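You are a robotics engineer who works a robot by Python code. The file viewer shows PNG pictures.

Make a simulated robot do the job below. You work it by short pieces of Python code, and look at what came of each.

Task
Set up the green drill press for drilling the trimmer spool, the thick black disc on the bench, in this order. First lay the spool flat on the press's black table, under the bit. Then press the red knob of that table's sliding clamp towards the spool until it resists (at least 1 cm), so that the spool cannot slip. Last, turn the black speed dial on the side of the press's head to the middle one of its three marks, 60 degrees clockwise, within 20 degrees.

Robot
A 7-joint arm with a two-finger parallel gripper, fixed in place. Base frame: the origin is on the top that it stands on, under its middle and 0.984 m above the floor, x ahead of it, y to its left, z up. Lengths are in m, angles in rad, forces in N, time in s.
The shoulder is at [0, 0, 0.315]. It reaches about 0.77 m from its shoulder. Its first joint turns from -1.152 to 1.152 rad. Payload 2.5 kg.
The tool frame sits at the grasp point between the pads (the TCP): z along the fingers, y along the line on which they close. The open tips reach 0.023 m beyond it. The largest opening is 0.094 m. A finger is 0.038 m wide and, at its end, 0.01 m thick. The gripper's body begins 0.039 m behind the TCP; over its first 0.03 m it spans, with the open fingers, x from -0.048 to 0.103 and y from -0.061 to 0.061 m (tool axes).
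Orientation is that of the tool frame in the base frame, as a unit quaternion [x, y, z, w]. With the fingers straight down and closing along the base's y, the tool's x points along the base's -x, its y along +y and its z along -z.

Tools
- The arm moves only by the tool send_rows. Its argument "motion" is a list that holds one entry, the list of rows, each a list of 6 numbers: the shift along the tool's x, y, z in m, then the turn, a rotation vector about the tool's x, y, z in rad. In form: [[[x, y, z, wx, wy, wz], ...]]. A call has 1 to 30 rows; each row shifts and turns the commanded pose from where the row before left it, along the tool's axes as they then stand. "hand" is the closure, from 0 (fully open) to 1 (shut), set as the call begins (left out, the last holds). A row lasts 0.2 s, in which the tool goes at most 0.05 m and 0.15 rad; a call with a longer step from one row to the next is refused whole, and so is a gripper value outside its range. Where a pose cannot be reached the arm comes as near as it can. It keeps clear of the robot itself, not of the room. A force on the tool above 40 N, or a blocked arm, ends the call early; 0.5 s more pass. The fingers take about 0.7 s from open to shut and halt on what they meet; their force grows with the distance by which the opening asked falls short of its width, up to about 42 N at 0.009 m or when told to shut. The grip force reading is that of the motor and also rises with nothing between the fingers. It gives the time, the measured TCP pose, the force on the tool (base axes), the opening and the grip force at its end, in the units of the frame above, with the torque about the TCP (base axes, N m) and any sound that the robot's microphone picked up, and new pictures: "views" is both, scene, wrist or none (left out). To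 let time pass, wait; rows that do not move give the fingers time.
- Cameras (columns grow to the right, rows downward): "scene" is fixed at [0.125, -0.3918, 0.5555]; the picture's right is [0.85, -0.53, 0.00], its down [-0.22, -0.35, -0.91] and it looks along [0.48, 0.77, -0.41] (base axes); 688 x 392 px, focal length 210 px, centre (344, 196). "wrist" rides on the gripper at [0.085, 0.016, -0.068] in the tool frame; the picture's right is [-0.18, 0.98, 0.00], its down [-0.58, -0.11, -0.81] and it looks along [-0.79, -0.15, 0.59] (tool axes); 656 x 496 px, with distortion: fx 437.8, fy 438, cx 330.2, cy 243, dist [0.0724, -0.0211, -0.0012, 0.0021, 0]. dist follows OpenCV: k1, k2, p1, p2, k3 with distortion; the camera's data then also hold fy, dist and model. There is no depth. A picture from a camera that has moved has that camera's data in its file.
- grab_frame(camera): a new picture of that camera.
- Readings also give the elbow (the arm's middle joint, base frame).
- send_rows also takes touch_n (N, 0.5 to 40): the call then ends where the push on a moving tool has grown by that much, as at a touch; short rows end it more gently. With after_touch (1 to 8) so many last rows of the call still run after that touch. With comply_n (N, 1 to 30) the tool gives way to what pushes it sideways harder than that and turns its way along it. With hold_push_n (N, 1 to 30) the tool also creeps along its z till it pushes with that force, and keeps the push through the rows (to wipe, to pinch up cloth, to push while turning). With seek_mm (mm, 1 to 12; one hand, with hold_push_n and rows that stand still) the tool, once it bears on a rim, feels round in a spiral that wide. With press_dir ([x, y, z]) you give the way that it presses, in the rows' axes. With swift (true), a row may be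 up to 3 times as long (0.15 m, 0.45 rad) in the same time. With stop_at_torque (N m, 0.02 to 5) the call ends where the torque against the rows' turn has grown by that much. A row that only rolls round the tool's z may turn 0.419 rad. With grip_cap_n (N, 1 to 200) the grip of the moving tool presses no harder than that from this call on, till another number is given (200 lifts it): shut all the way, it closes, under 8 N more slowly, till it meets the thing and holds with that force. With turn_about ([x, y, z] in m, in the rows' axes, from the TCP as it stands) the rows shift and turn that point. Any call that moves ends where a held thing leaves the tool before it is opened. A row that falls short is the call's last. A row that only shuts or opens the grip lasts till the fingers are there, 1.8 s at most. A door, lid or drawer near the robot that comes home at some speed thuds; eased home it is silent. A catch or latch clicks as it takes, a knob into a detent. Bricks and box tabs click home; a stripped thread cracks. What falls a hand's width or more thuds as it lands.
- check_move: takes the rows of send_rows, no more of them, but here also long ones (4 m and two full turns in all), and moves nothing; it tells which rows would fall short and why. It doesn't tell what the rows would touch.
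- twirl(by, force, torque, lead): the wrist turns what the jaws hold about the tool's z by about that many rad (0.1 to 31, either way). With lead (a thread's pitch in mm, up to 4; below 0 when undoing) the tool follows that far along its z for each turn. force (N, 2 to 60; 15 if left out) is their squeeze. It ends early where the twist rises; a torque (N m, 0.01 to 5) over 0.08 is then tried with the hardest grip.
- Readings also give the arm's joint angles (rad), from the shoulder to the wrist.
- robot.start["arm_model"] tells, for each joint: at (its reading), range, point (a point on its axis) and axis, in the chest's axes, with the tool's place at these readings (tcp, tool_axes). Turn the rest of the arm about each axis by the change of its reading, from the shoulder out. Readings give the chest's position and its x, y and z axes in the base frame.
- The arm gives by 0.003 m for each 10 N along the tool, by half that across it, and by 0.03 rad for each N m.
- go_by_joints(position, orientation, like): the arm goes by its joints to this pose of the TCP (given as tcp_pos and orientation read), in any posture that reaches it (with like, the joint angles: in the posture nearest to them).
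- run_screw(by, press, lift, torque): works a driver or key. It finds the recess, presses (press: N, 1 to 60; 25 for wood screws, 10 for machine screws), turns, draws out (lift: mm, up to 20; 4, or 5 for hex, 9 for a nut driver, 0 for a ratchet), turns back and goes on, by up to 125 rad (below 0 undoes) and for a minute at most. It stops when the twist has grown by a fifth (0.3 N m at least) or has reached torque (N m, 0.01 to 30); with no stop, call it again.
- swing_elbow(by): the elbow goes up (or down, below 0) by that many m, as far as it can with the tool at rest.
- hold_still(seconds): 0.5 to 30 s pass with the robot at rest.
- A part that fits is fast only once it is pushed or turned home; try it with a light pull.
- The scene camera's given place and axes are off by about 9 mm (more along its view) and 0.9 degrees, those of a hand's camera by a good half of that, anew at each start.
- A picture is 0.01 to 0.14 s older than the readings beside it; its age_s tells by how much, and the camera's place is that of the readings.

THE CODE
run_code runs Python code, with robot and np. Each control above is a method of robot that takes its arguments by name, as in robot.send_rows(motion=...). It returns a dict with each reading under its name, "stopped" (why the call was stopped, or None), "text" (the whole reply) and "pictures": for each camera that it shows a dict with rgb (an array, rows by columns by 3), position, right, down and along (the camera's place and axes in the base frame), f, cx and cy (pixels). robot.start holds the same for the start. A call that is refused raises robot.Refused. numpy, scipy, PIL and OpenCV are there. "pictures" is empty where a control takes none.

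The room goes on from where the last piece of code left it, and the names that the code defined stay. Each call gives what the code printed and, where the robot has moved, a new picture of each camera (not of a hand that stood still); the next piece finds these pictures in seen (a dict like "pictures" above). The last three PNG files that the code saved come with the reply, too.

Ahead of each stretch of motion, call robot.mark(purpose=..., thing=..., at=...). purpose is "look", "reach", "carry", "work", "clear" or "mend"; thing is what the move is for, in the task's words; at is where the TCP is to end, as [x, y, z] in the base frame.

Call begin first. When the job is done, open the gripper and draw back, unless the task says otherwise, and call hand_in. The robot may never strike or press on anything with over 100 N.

Request:
begin()

```text
The code runs in /workdir/runs/start0.
time: 0.0
tcp_pos: [0.2314, -0.2807, 0.4954]
orientation: [0.0, 1.0, 0.001, 0.0]
force: [0.4, -0.6, 0.7]
torque: [0.01, 0.04, 0.01]
grip_width: 0.0941
gripper_force: 0.1
joint angles: [0.841, 0.134, -0.047, 1.333, 0.007, 1.676, -0.887]
elbow: [0.0444, -0.0475, 0.6081]
chest position: [-0.0002, -0.0003, 0.3143]
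chest axes: [[1.0, 0.0, 0.0], [0.0, 1.0, 0.0], [0.0, 0.0, 1.0]]
at 0 s; pictures: scene, wrist
```

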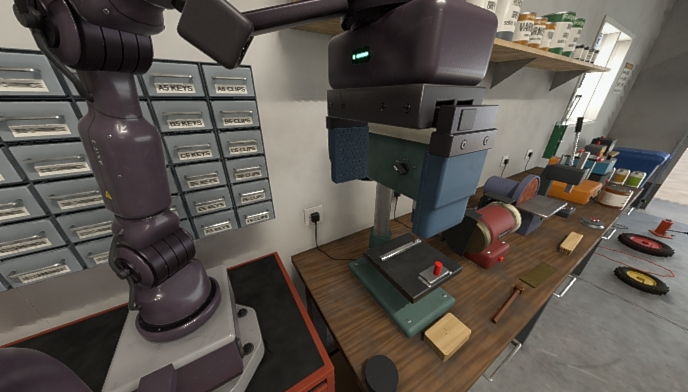

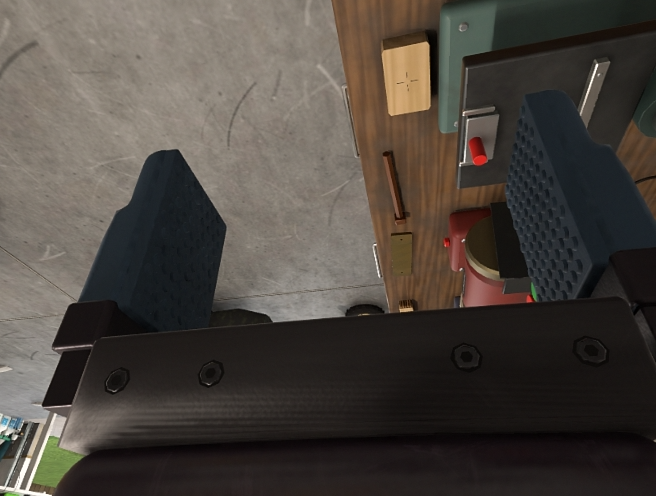

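```python
import numpy as np, cv2
from PIL import Image
s=robot.start
print(s.keys())
for k,v in s.items():
    if k!='pictures': print(k,v)
for c,p in s['pictures'].items():
    print(c,{k:(v if k!='rgb' else v.shape) for k,v in p.items()})
im=Image.fromarray(s['pictures']['scene']['rgb'])
im.resize((688*2,392*2),Image.LANCZOS).save('scene0.png')
im.crop((320,110,520,392)).resize((200*5,282*5),Image.BICUBIC).save('scene0c.png')
Image.fromarray(s['pictures']['wrist']['rgb']).resize((656*2,496*2),Image.LANCZOS).save('wrist0.png')
```

```text
dict_keys(['stopped', 'text', 'time', 'tcp_pos', 'orientation', 'force', 'torque', 'grip_width', 'gripper_force', 'joint angles', 'elbow', 'chest position', 'chest axes', 'pictures', 'arm_model'])
stopped None
text time: 0.0
tcp_pos: [0.2314, -0.2807, 0.4954]
orientation: [0.0, 1.0, 0.001, 0.0]
force: [0.4, -0.6, 0.7]
torque: [0.01, 0.04, 0.01]
grip_width: 0.0941
gripper_force: 0.1
joint angles: [0.841, 0.134, -0.047, 1.333, 0.007, 1.676, -0.887]
elbow: [0.0444, -0.0475, 0.6081]
chest position: [-0.0002, -0.0003, 0.3143]
chest axes: [[1.0, 0.0, 0.0], [0.0, 1.0, 0.0], [0.0, 0.0, 1.0]]
time 0.0
tcp_pos [0.2314, -0.2807, 0.4954]
orientation [0.0, 1.0, 0.001, 0.0]
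force [0.4, -0.6, 0.7]
torque [0.01, 0.04, 0.01]
grip_width 0.0941
gripper_force 0.1
joint angles [0.841, 0.134, -0.047, 1.333, 0.007, 1.676, -0.887]
elbow [0.0444, -0.0475, 0.6081]
chest position [-0.0002, -0.0003, 0.3143]
chest axes [[1.0, 0.0, 0.0], [0.0, 1.0, 0.0], [0.0, 0.0, 1.0]]
arm_model {'at': [0.84125, 0.13404, -0.0466, 1.33308, 0.00628, 1.67482, -0.8868], 'range': [[-1.11701, 1.11701], [-1.46608, 2.05949], [-2.56563, 2.56563], [0.03491, 2.56563], [-2.86234, 2.86234], [-2.00713, 2.00713], [-3.00197, 3.00197]], 'point': [[0.0, 0.0, -0.115], [0.0, 0.0, 0.0], [0.008, -0.009, 0.0892], [0.0438, -0.0509, 0.2937], [0.1025, -0.1226, 0.3308], [0.2307, -0.2799, 0.352], [0.2307, -0.2799, 0.288]], 'axis': [[0.0, 0.0, -1.0], [0.7454, 0.6666, 0.0], [0.0891, -0.0996, 0.991], [0.7754, 0.6314, -0.0062], [0.6285, -0.7708, 0.1038], [0.775, 0.6319, 0.0], [0.0, 0.0, -1.0]], 'slides': [False, False, False, False, False, False, False], 'tcp': [0.2307, -0.2799, 0.181], 'tool_axes': [[-1.0, 0.0, 0.0], [0.0, 1.0, 0.0], [0.0, 0.0, -1.0]]}
scene {'position': array([ 0.125 , -0.3918,  0.5555]), 'right': array([ 0.8487, -0.5289,  0.    ]), 'down': array([-0.2175, -0.349 , -0.9116]), 'along': array([ 0.4821,  0.7736, -0.4112]), 'f': 210.2, 'cx': 344.0, 'cy': 196.0, 'age_s': 0.027, 'rgb': (392, 688, 3)}
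wrist {'position': array([ 0.1439, -0.2654,  0.5637]), 'right': array([ 1.846e-01,  9.828e-01, -4.000e-04]), 'down': array([ 0.5813, -0.1089,  0.8064]), 'along': array([ 0.7925, -0.149 , -0.5914]), 'f': 437.8, 'cx': 330.2, 'cy': 243.0, 'fy': 438.0, 'dist': array([ 0.0724, -0.0211, -0.0012,  0.0021,  0.    ]), 'model': 'radial', 'age_s': 0.05, 'rgb': (496, 656, 3)}
at 0 s; pictures: scene0.png, scene0c.png, wrist0.png
```

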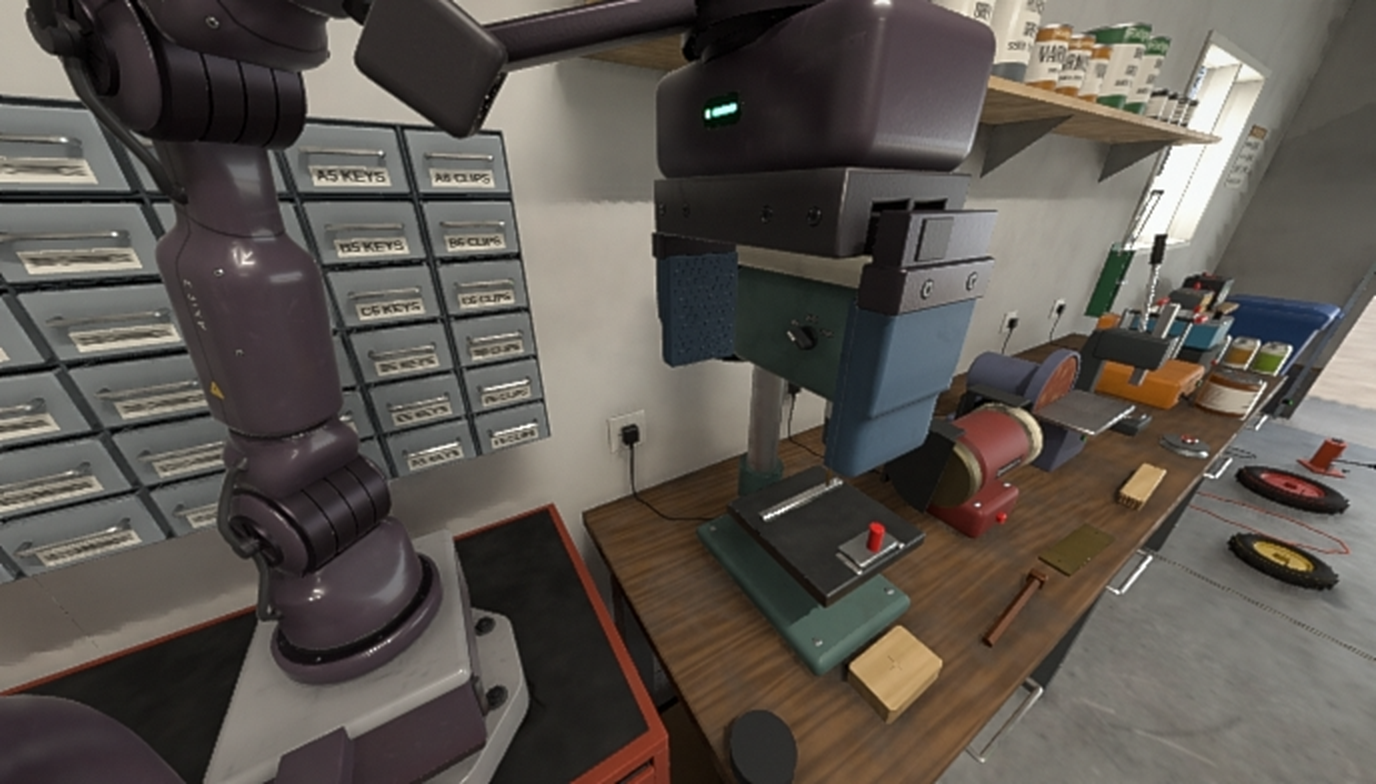

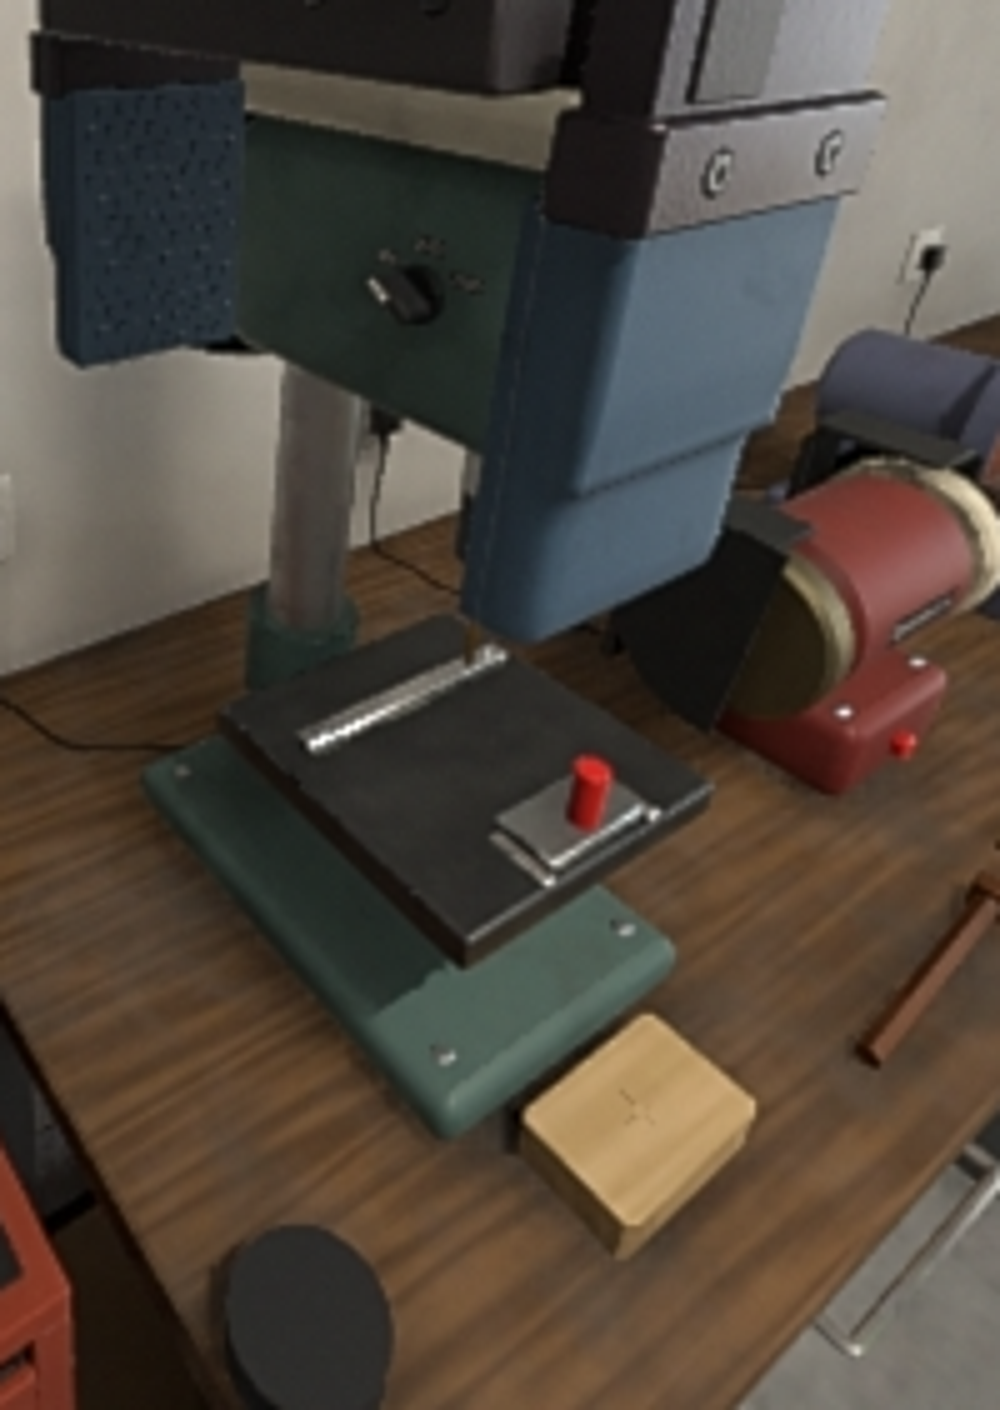

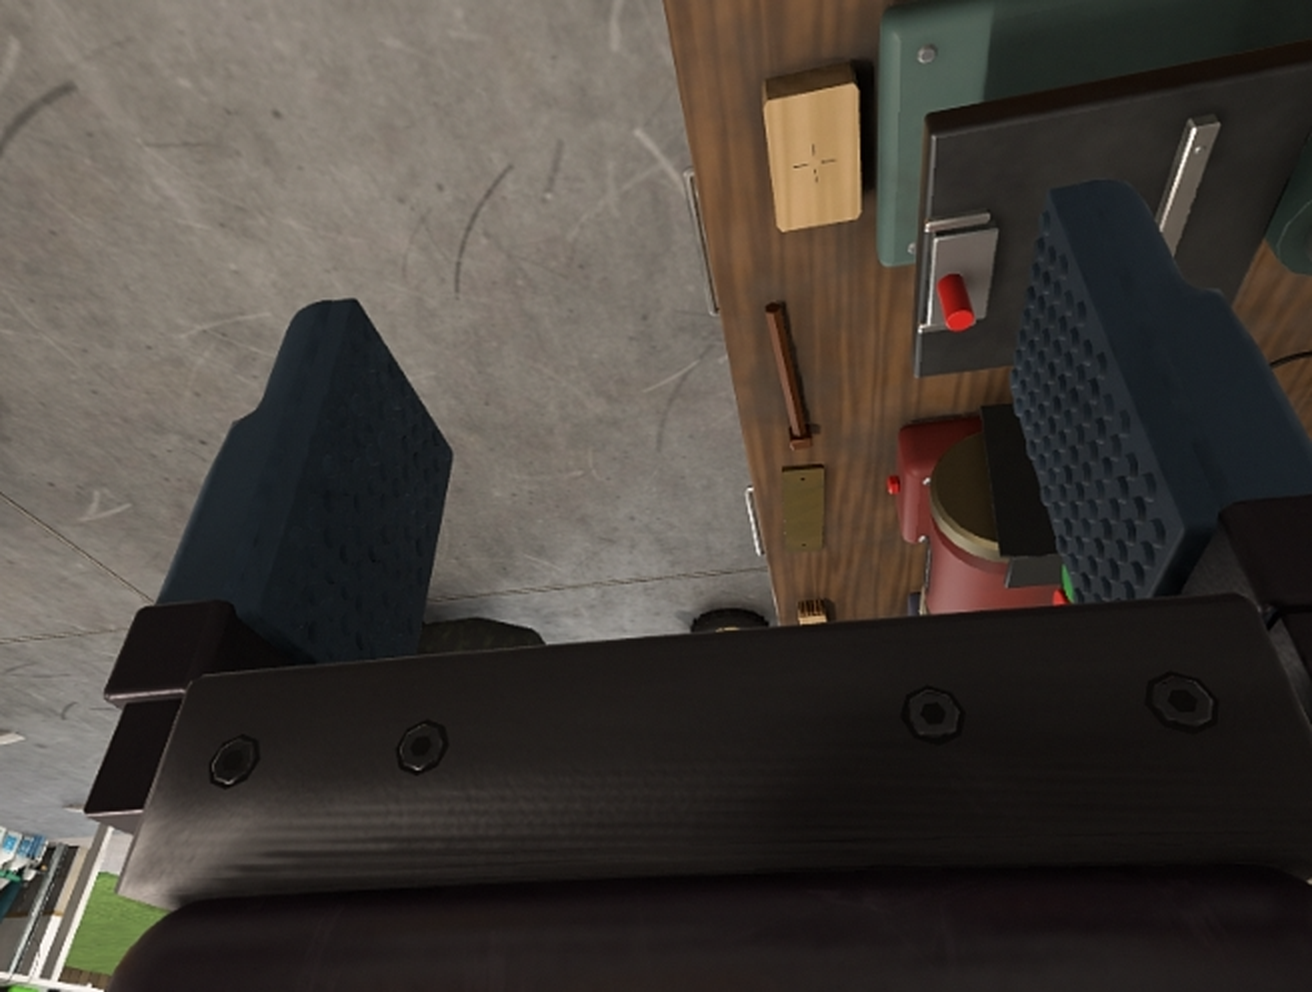

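```python
from scipy.spatial.transform import Rotation as Rot
def ray(p,u,v):
    if 'dist' in p:
        K=np.array([[p['f'],0,p['cx']],[0,p['fy'],p['cy']],[0,0,1]])
        x,y=cv2.undistortPoints(np.array([[[u,v]]],float),K,np.array(p['dist']))[0,0]
    else:
        x,y=(u-p['cx'])/p['f'],(v-p['cy'])/p['f']
    d=x*np.array(p['right'])+y*np.array(p['down'])+np.array(p['along'])
    return np.array(p['position']),d/np.linalg.norm(d)
def proj(p,X):
    X=np.atleast_2d(np.array(X,float))-p['position']
    c=np.stack([X@p['right'],X@p['down'],X@p['along']],1)
    if 'dist' in p:
        K=np.array([[p['f'],0,p['cx']],[0,p['fy'],p['cy']],[0,0,1]])
        return cv2.projectPoints(c,np.zeros(3),np.zeros(3),K,np.array(p['dist']))[0][:,0]
    return c[:,:2]/c[:,2:]*p['f']+[p['cx'],p['cy']]
def tri(*obs):
    A=np.zeros((3,3));b=np.zeros(3);rs=[]
    for p,u,v in obs:
        o,d=ray(p,u,v);M=np.eye(3)-np.outer(d,d);A+=M;b+=M@o;rs.append((o,M))
    X=np.linalg.solve(A,b)
    return X.round(4),[round(float(np.linalg.norm(M@(X-o))),4) for o,M in rs]
def onz(p,u,v,z):
    o,d=ray(p,u,v);return (o+d*(z-o[2])/d[2]).round(4)
def crop(p,box,k,name,grid=True,gain=1.0):
    a=p['rgb'] if isinstance(p,dict) else p
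    if gain!=1: a=(255*(a/255.)**(1/gain)).astype(np.uint8)
    im=np.array(Image.fromarray(a).crop(box).resize(((box[2]-box[0])*k,(box[3]-box[1])*k),Image.BICUBIC))
    if grid:
        st=10 if k>=5 else 20 if k>=3 else 50
        for u in range((box[0]//st+1)*st,box[2],st):
            x=int((u-box[0]+.5)*k); cv2.line(im,(x,0),(x,10),(255,255,0),1); cv2.putText(im,str(u),(x-12,22),0,.38,(255,255,0),1)
            for v in range((box[1]//st+1)*st,box[3],st):
                cv2.circle(im,(x,int((v-box[1]+.5)*k)),1,(0,255,255),-1)
        for v in range((box[1]//st+1)*st,box[3],st):
            y=int((v-box[1]+.5)*k); cv2.line(im,(0,y),(10,y),(255,255,0),1); cv2.putText(im,str(v),(12,y+4),0,.38,(255,255,0),1)
    Image.fromarray(im).save(name)
S0=s['pictures']['scene'];W0=s['pictures']['wrist']
crop(S0,(340,220,480,392),7,'a.png',gain=1.4)
crop(W0,(370,0,656,210),4,'b.png',gain=1.4)
```

```text
at 0 s; pictures: a.png, b.png
```

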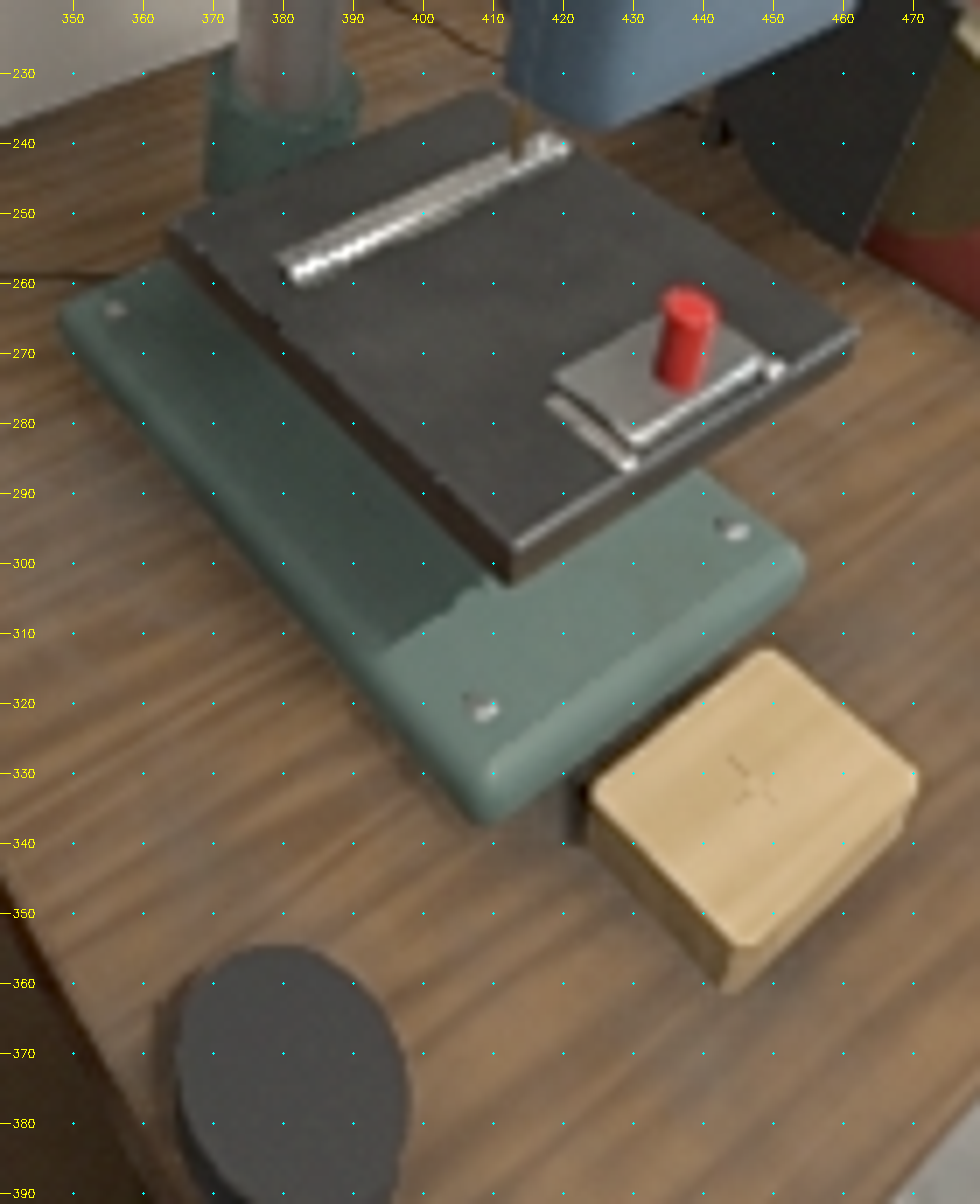

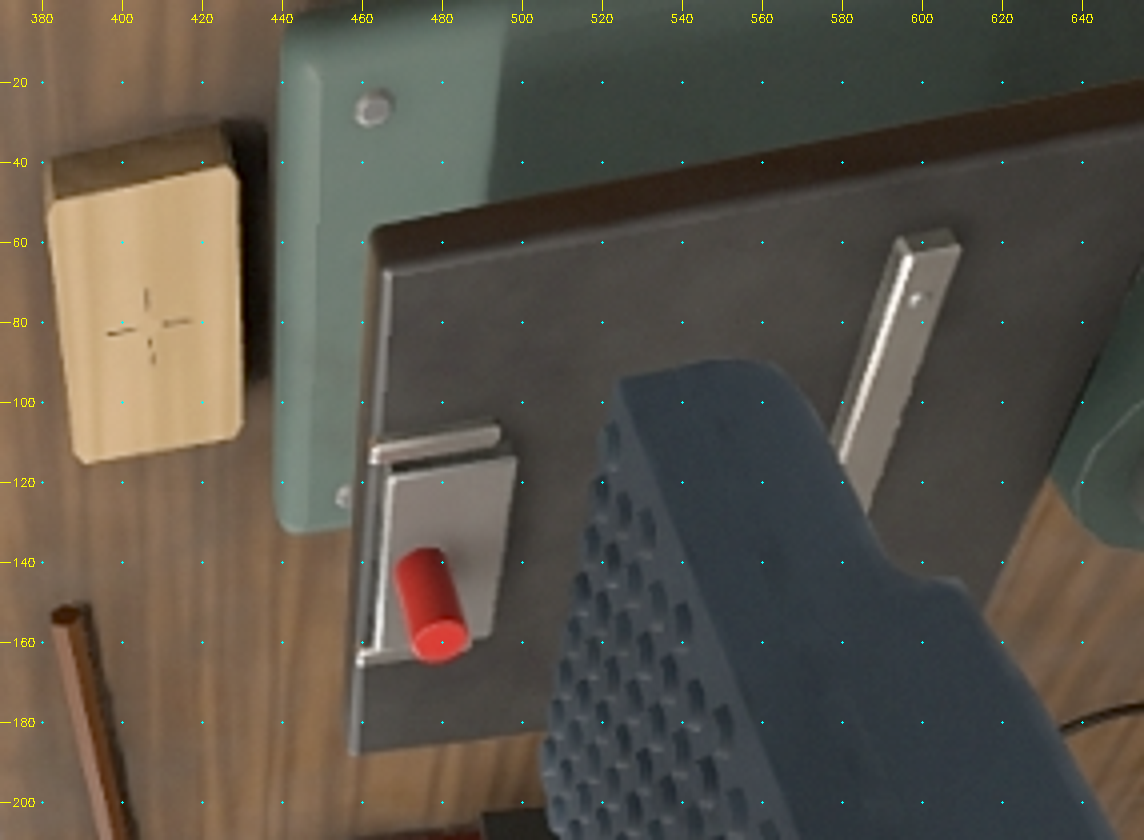

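```python
pairs={'cross':((447.3,331.7),(406.8,81)),'knobtop':((438.2,263),(479.5,159.8)),'tabFL':((413,297.5),(466,67.5)),'tabFR':((462,266.5),(458,188)),'screw1':((408.3,320.6),(463,26.5)),'screw2':((444.3,295),(456.5,123.5)),'fenceL':((381.5,258.5),(596,63.5)),'rail1':((429.2,286),(463.5,114)),'rail2':((450.5,272.5),(459.8,164.3))}
for k,(a,b) in pairs.items(): print(k,tri((S0,*a),(W0,*b)))
for z in (-0.1,-0.05,0,0.02):
    print(z,'spool',onz(S0,381.5,375,z),onz(S0,365,371,z),onz(S0,398,377,z),onz(S0,380,354.5,z))
```

```text
cross (array([ 0.5488, -0.2275, -0.0122]), [0.0058, 0.0058])
knobtop (array([ 0.5501, -0.1588,  0.1695]), [0.0077, 0.0077])
tabFL (array([ 0.4511, -0.1728,  0.1232]), [0.0056, 0.0056])
tabFR (array([ 0.6633, -0.1687,  0.1097]), [0.0081, 0.0081])
screw1 (array([ 0.477 , -0.1544, -0.0015]), [0.0059, 0.0059])
screw2 (array([ 0.6363, -0.1544, -0.0032]), [0.0078, 0.0078])
fenceL (array([ 0.4529, -0.0537,  0.1536]), [0.0058, 0.0058])
rail1 (array([ 0.5123, -0.1716,  0.1241]), [0.0055, 0.0055])
rail2 (array([ 0.6013, -0.171 ,  0.1213]), [0.0073, 0.0073])
-0.1 spool [ 0.3725 -0.1809 -0.1   ] [ 0.3411 -0.1508 -0.1   ] [ 0.406 -0.207 -0.1  ] [ 0.4015 -0.1413 -0.1   ]
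-0.05 spool [ 0.3536 -0.197  -0.05  ] [ 0.3246 -0.1692 -0.05  ] [ 0.3846 -0.2211 -0.05  ] [ 0.3804 -0.1604 -0.05  ]
0 spool [ 0.3347 -0.2131  0.    ] [ 0.3082 -0.1876  0.    ] [ 0.3632 -0.2352  0.    ] [ 0.3593 -0.1795  0.    ]
0.02 spool [ 0.3272 -0.2195  0.02  ] [ 0.3016 -0.1949  0.02  ] [ 0.3546 -0.2408  0.02  ] [ 0.3509 -0.1871  0.02  ]
at 0 s; pictures: none, as the robot has not moved
```

```python
def onplane(p,u,v,ax,val):
    o,d=ray(p,u,v);return (o+d*(val-o[ax])/d[ax]).round(4)
zt=0.118
for k,uv in {'FL':(413,297.5),'FR':(462,266.5),'BL':(363.5,252),'BR':(408,232),'fenceL':(381.5,260),'fenceR':(421,242),'jawL':(418.5,275)}.items(): print(k,onz(S0,*uv,zt))
print('bit tip',onplane(S0,413.5,242.5,0,0.553))
print('chuck',onplane(S0,412,221,0,0.553),onplane(S0,412,208,0,0.553))
print('dial',onplane(S0,402,168,0,0.50))
print('head bottom',onplane(S0,368,177,0,0.50),onplane(S0,416,201,0,0.50))
crop(S0,(160,0,520,250),4,'a.png',gain=1.6)
crop(S0,(350,110,450,260),8,'b.png',gain=1.8)
```

```text
FL [ 0.4619 -0.1701  0.118 ]
FR [ 0.6654 -0.1723  0.118 ]
BL [0.4614 0.0306 0.118 ]
BR [0.6673 0.0345 0.118 ]
fenceL [ 0.4853 -0.0278  0.118 ]
fenceR [ 0.659  -0.0311  0.118 ]
jawL [ 0.5319 -0.1277  0.118 ]
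bit tip [ 0.553  -0.0794  0.1884]
chuck [ 0.553  -0.0632  0.2512] [ 0.553  -0.0568  0.2891]
dial [ 0.5    -0.0526  0.4097]
head bottom [0.5    0.0747 0.3495] [ 0.5    -0.1064  0.344 ]
at 0 s; pictures: a.png, b.png
```

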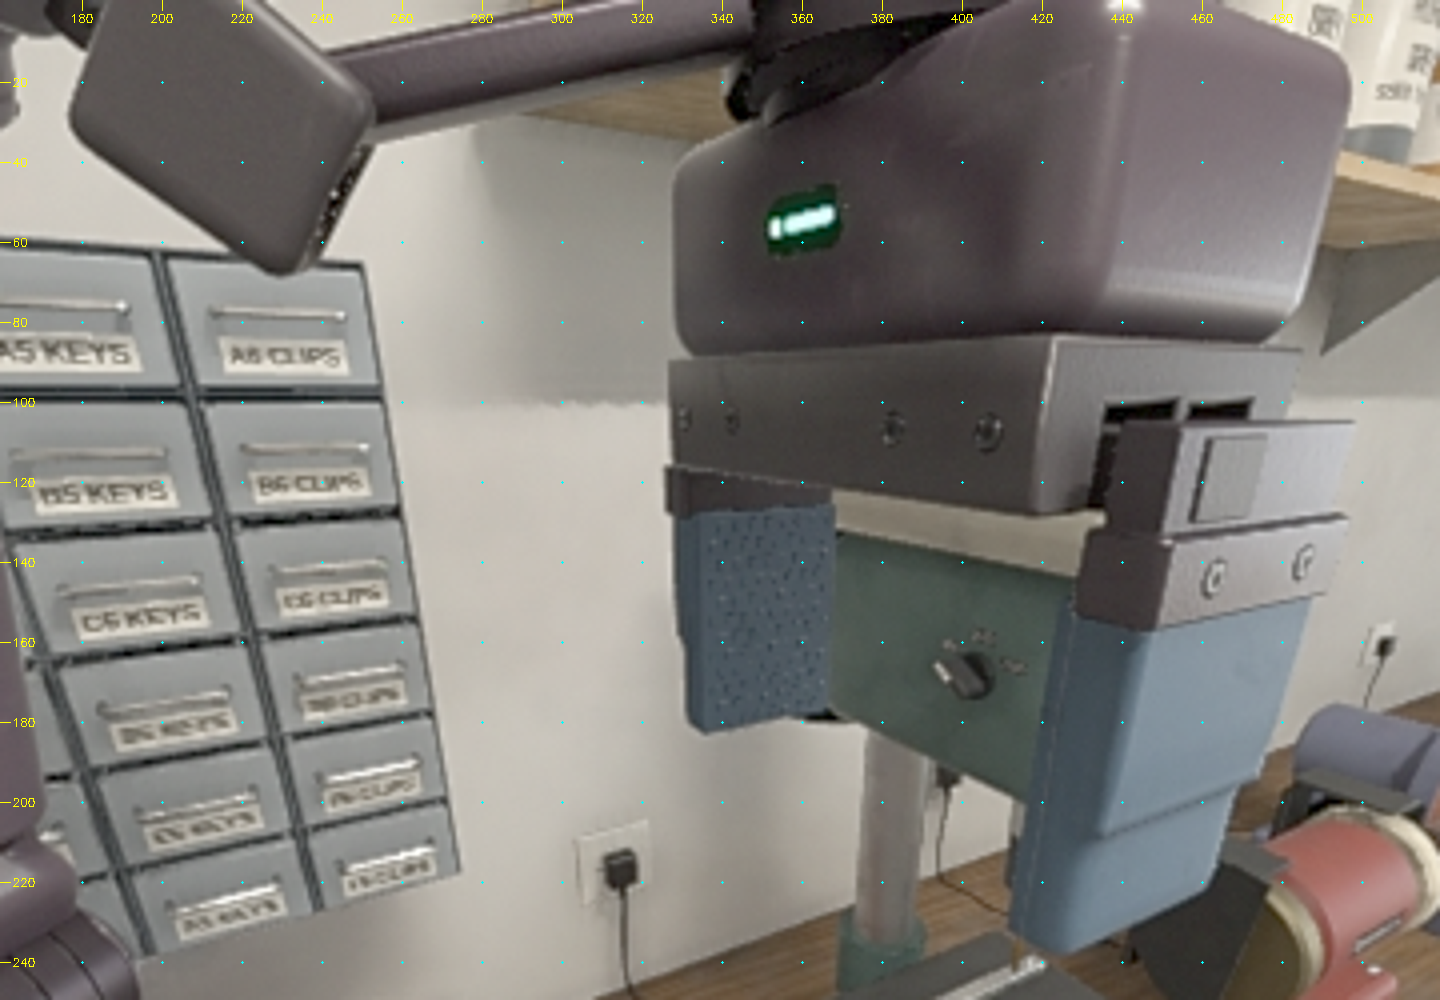

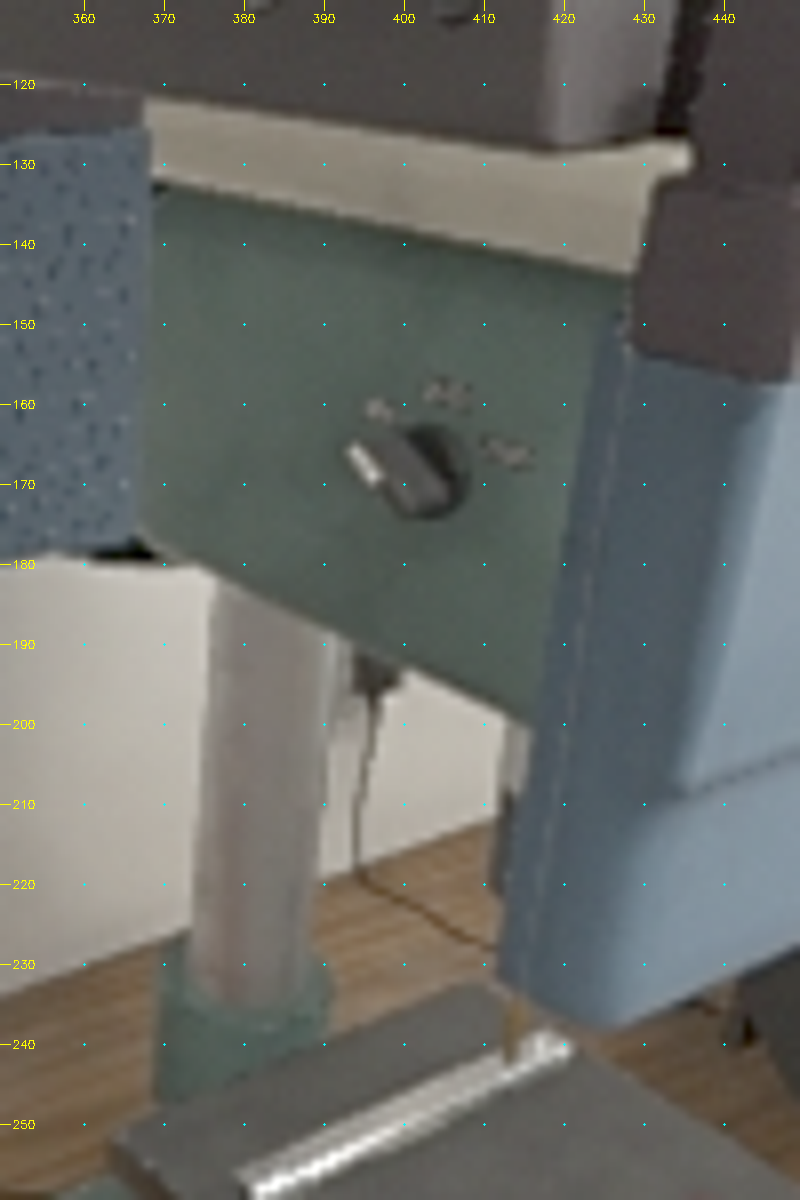

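```python
print('cabinet',onz(S0,333,366,0),onz(S0,277,252,0),onz(S0,290,390,0))
for z in(-0.04,-0.06): print('bench',onz(S0,291,257,z),onz(S0,363,390,z),onz(S0,470,390,z),onz(S0,600,240,z))
def RT(yaw,pitch,roll=0):
    # fingers down, then pitched forward by pitch, heading yaw (deg); roll about tool z
    R0=np.diag([-1.,1,-1])
    return Rot.from_euler('z',yaw,degrees=True).as_matrix()@Rot.from_euler('y',-pitch,degrees=True).as_matrix()@R0@Rot.from_euler('z',roll,degrees=True).as_matrix()
def pose(r): return np.array(r['tcp_pos'],float),Rot.from_quat(r['orientation']).as_matrix()
from scipy.interpolate import PchipInterpolator, CubicSpline
from scipy.spatial.transform import Slerp, RotationSpline
def to_rows(P,Rs):
    return [list(map(float,np.r_[Rs[i].T@(P[i+1]-P[i]),Rot.from_matrix(Rs[i].T@Rs[i+1]).as_rotvec()])) for i in range(len(P)-1)]
def path(start,wps,v=0.03,w=0.10,ease=True,nmin=2):
    P=np.array([start[0]]+[np.array(a[0],float) for a in wps]);Rs=Rot.from_matrix([start[1]]+[a[1] for a in wps])
    d=[max(np.linalg.norm(P[i+1]-P[i])/v,(Rs[i].inv()*Rs[i+1]).magnitude()/w,1e-3) for i in range(len(P)-1)]
    t=np.r_[0,np.cumsum(d)];n=int(min(30,max(nmin,np.ceil(t[-1]*(1.25 if ease else 1)))))
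    u=np.linspace(0,1,n+1)
    if ease: u=0.5*u+0.5*(3*u**2-2*u**3)
    tt=np.clip(u*t[-1],0,t[-1])
    PP=PchipInterpolator(t,P)(tt);RR=Slerp(t,Rs)(tt).as_matrix()
    return PP,RR
am=s['arm_model']
def fk(q):
    pts=[np.array(p,float) for p in am['point']]+[np.array(am['tcp'],float)];ax=[np.array(a,float) for a in am['axis']];Rm=np.array(am['tool_axes']).T
    for i in range(7):
        Q=Rot.from_rotvec(ax[i]/np.linalg.norm(ax[i])*(q[i]-am['at'][i])).as_matrix()
        for j in range(i+1,8): pts[j]=pts[i]+Q@(pts[j]-pts[i])
        for j in range(i+1,7): ax[j]=Q@ax[j]
        Rm=Q@Rm
    return np.array(pts)+[0,0,0.3145],Rm
cur=pose(s)
print(RT(25,42).round(2))
PP,RR=path(cur,[((0.26,-0.255,0.30),RT(25,42)),((0.295,-0.228,0.06),RT(25,42)),((0.345,-0.205,0.0),RT(25,42))])
print(robot.check_move(motion=[to_rows(PP,RR)])['text'])
L=[cur,((0.26,-0.255,0.30),RT(25,42)),((0.345,-0.205,0.0),RT(25,42)),((0.36,-0.15,0.18),RT(10,42)),((0.555,-0.075,0.16),RT(0,42)),((0.40,-0.1,0.25),RT(0,60)),((0.47,-0.05,0.41),RT(0,90,-60)),((0.47,-0.05,0.41),RT(0,90,0))]
print(robot.check_move(motion=[to_rows([np.array(a[0]) for a in L],[a[1] for a in L])])['text'])
```

```text
cabinet [ 0.2516 -0.1408  0.    ] [0.2555 0.3294 0.    ] [ 0.1531 -0.1313  0.    ]
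bench [ 0.3056  0.3182 -0.04  ] [ 0.2952 -0.1999 -0.04  ] [ 0.5006 -0.3279 -0.04  ] [ 1.5793 -0.336  -0.04  ]
bench [ 0.3117  0.342  -0.06  ] [ 0.301  -0.1934 -0.06  ] [ 0.5133 -0.3257 -0.06  ] [ 1.6281 -0.3341 -0.06  ]
[[-0.67 -0.42  0.61]
 [-0.31  0.91  0.28]
 [-0.67  0.   -0.74]]
every row is in reach
every row is in reach
at 0 s; pictures: scene, wrist
```

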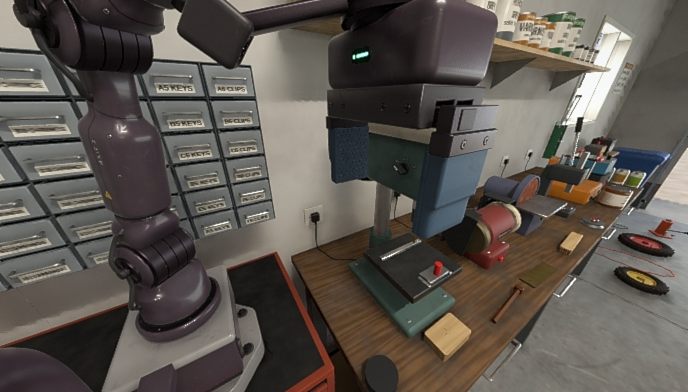

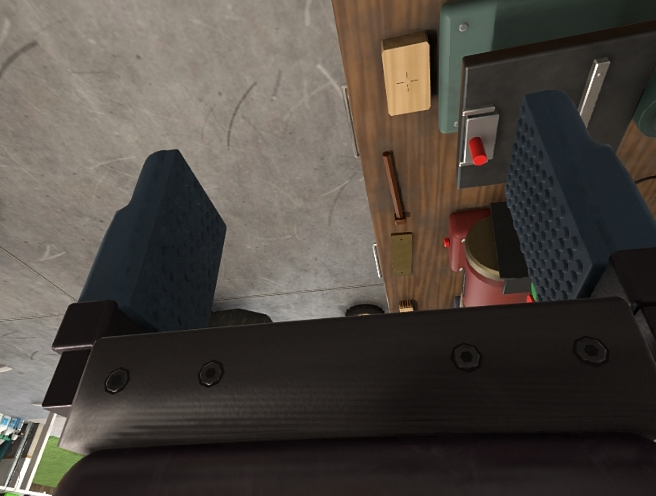

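```python
def chk(L,st=None):
    L=[st or cur]+L
    return robot.check_move(motion=[to_rows([np.array(a[0],float) for a in L],[a[1] for a in L])])['text']
for p in [(0.15,-0.33,0.3),(0.1,-0.35,0.3),(0.1,-0.25,0.15),(0.12,-0.39,0.2),(0.12,-0.39,0.45),(0.05,-0.25,0.2),(0.15,-0.25,0.1)]:
    print(p,chk([(p,RT(0,0))]))
for p in [(0.22,-0.27,0.35),(0.22,-0.27,0.2),(0.22,-0.25,0.1)]:
    print(p,chk([(p,RT(25,42))]))
crop(S0,(0,240,340,392),4,'a.png',gain=1.8)
```

```text
(0.15, -0.33, 0.3) every row is in reach
(0.1, -0.35, 0.3) would fall short: row 1 (row 1: the arm would meet the robot's body; short by 0.079 m and 0.0 rad; another posture of the arm reaches the last pose)
(0.1, -0.25, 0.15) every row is in reach
(0.12, -0.39, 0.2) every row is in reach
(0.12, -0.39, 0.45) would fall short: row 1 (row 1: the arm would meet the robot's body; short by 0.046 m and 0.0 rad; no clear posture reaches the last pose from here; it does with the tool turned by [-0.524, 0.0, 0.0] rad about the base axes)
(0.05, -0.25, 0.2) would fall short: row 1 (row 1: the arm would meet the robot's body; short by 0.081 m and 0.0 rad; no clear posture reaches the last pose from here; it does with the tool turned by [0.192, 0.192, 0.0] rad about the base axes)
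(0.15, -0.25, 0.1) every row is in reach
(0.22, -0.27, 0.35) every row is in reach
(0.22, -0.27, 0.2) every row is in reach
(0.22, -0.25, 0.1) every row is in reach
at 0 s; pictures: scene, wrist, a.png
```

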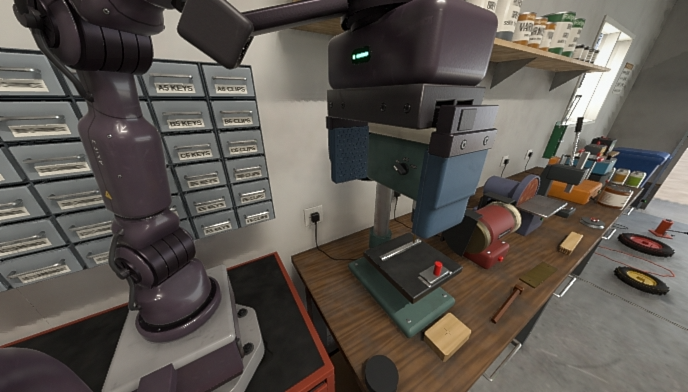

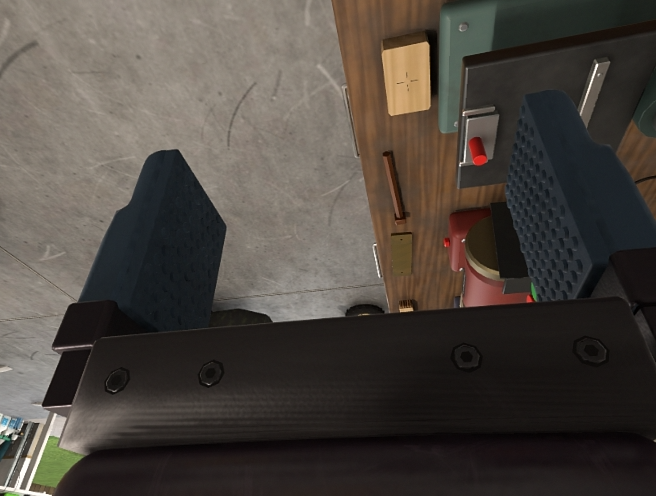

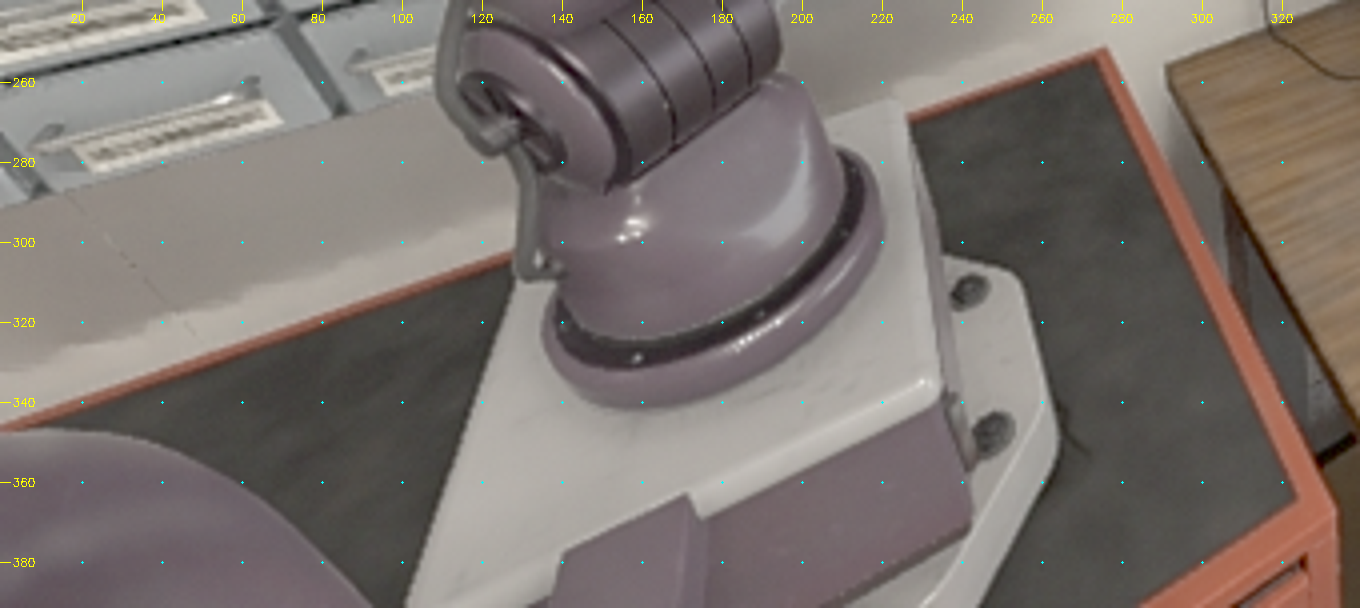

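```python
p0,R0=pose(s)
camT=R0.T@(W0['position']-p0);camR=R0.T@np.stack([W0['right'],W0['down'],W0['along']],1)
print(camT,camR)
def wcam(p,R):
    M=R@camR;d=dict(W0);d.update(position=np.array(p)+R@camT,right=M[:,0],down=M[:,1],along=M[:,2]);return d
def circ(c,r,n=24): a=np.linspace(0,2*np.pi,n);return np.c_[c[0]+r*np.cos(a),c[1]+r*np.sin(a),np.full(n,c[2])]
model=[np.array([[.455,-.172,.12],[.66,-.172,.12],[.66,.03,.12],[.455,.03,.12],[.455,-.172,.12]]),np.array([[.48,-.03,.12],[.64,-.03,.12]]),np.array([[.556,-.078,.185],[.556,-.078,.34]]),np.array([[.556,-.157,.13],[.556,-.157,.17]]),circ((.34,-.21,-.015),.036),np.array([[.5,.07,.345],[.5,-.12,.345],[.5,-.12,.46],[.5,.07,.46]]),np.array([[.5,-.05,.41],[.47,-.05,.41]])]
def sim(p,R):
    c=wcam(p,R);im=W0['rgb'].copy()
    for m in model:
        cv2.polylines(im,[np.clip(proj(c,m),-3000,3000).astype(np.int32)],False,(255,255,0),2)
    return im
Image.fromarray(np.vstack([np.hstack([sim((0.265,-0.255,0.32),RT(20,25)),sim((0.29,-0.24,0.2),RT(25,35))]),np.hstack([sim((0.30,-0.23,0.08),RT(25,35)),sim((0.305,-0.226,0.055),RT(25,42))])])).save('a.png')
```

```text
[ 0.0875      0.01543657 -0.06826926] [[-0.1846     -0.5813     -0.7925    ]
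 [ 0.98279723 -0.10728698 -0.1501825 ]
 [ 0.0023656  -0.80661619  0.59110082]]
at 0 s; pictures: a.png
```

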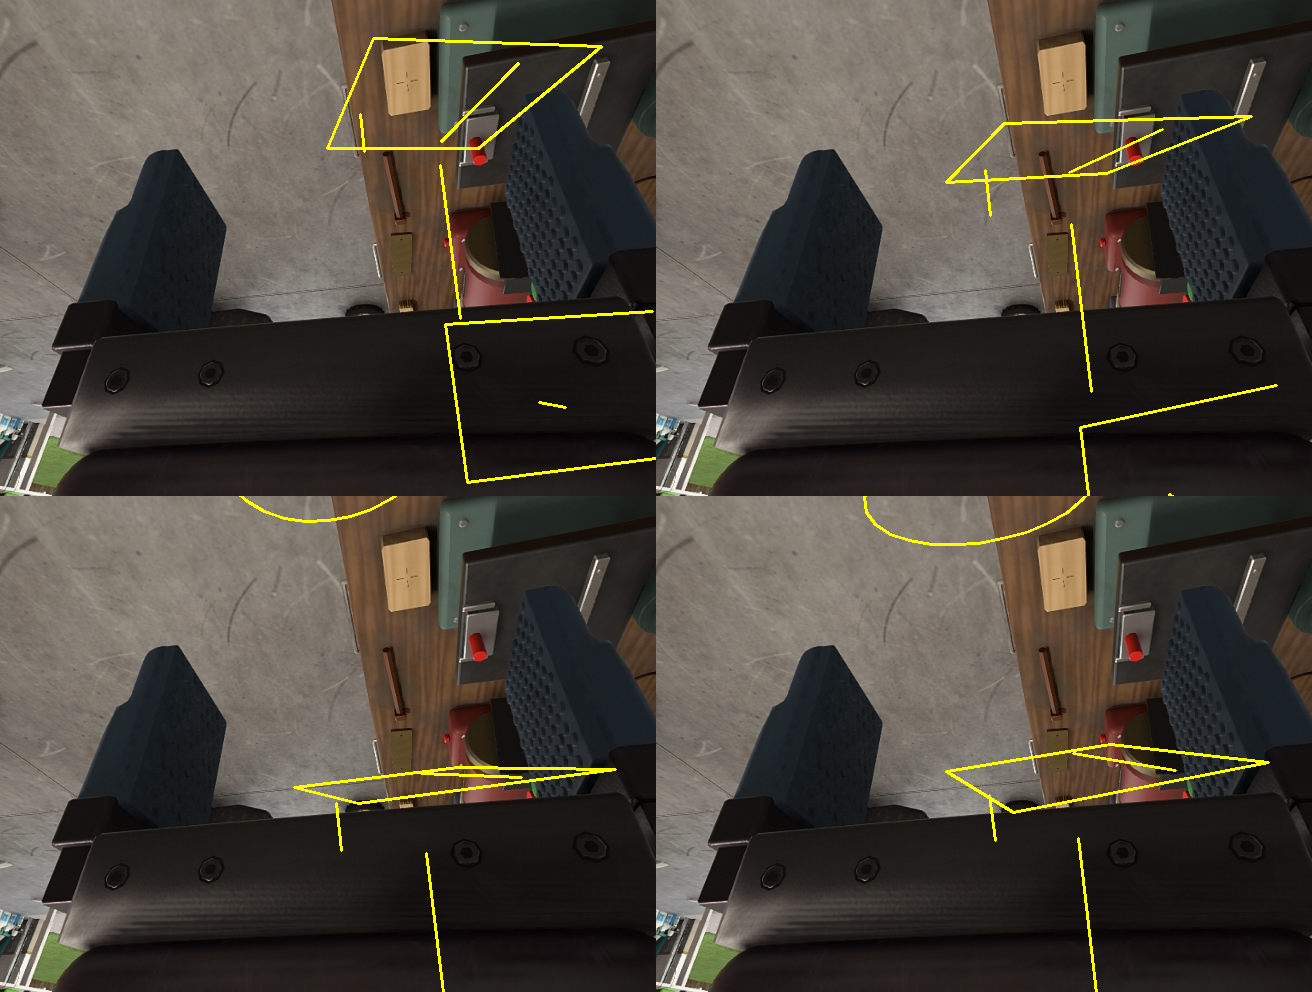

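```python
log=[]
cmd=(p0.copy(),R0.copy())
def go(wps,v=0.035,w=0.11,ease=True,frm=None,extra=0,**kw):
    global cmd,cur,last
    st=frm or cmd
    PP,RR=path(st,wps,v,w,ease)
    rows=to_rows(PP,RR)+[[0.]*6]*extra
    r=robot.send_rows(motion=[rows],**kw)
    last=r;cur=pose(r);log.append(r)
    cmd=(PP[-1],RR[-1]) if not r['stopped'] else cur
    print(r['text'])
    print('err',(cur[0]-PP[-1]).round(4),Rot.from_matrix(cur[1]@RR[-1].T).as_rotvec().round(4))
    return r
robot.mark(purpose='reach',thing='trimmer spool',at=[0.27,-0.25,0.25])
r1=go([((0.27,-0.25,0.25),RT(25,28))],views='both')
S1=r1['pictures']['scene'];W1=r1['pictures']['wrist']
```

```text
time: 2.2
tcp_pos: [0.2678, -0.2495, 0.2481]
orientation: [-0.208, 0.948, 0.053, 0.236]
force: [-0.1, -1.2, 0.1]
torque: [0.01, -0.01, -0.01]
grip_width: 0.0941
gripper_force: 0.0
joint angles: [0.979, 0.298, 0.014, 2.065, 0.681, 0.819, -1.885]
elbow: [0.0627, -0.0948, 0.5955]
joints allow a turn about the tool's z of: [5.061, -1.047]
chest position: [-0.0002, -0.0003, 0.3143]
chest axes: [[1.0, 0.0, 0.0], [0.0, 1.0, 0.0], [0.0, 0.0, 1.0]]
err [-0.0022  0.0005 -0.0019] [ 0.002   0.0012 -0.0038]
at 2 s; pictures: scene, wrist
```

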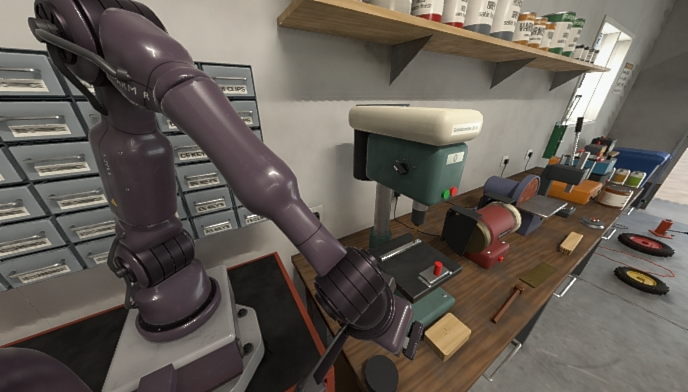

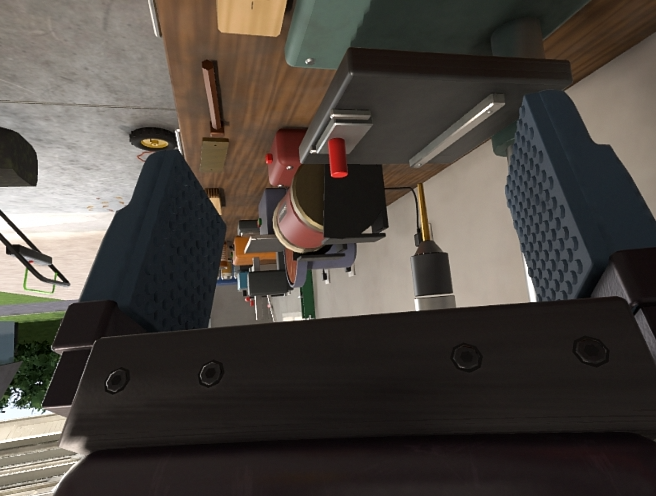

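```python
crop(W1,(280,30,440,200),7,'a.png',gain=1.5)
crop(W1,(400,40,590,260),6,'b.png',gain=1.5)
crop(S1,(340,95,500,270),7,'c.png',gain=1.6)
p1,R1=pose(r1)
print(R1.T@(W1['position']-p1),R1.T@np.stack([W1['right'],W1['down'],W1['along']],1))
print(fk(r1['joint angles'])[0][-1],p1)
```

```text
[ 0.08445498  0.01471621 -0.06839875] [[-0.18446437 -0.58278023 -0.79137555]
 [ 0.98288777 -0.11047158 -0.14776221]
 [-0.00131683 -0.80501757  0.59321628]]
[ 0.268158   -0.24897893  0.24792088] [ 0.2678 -0.2495  0.2481]
at 2 s; pictures: a.png, b.png, c.png
```

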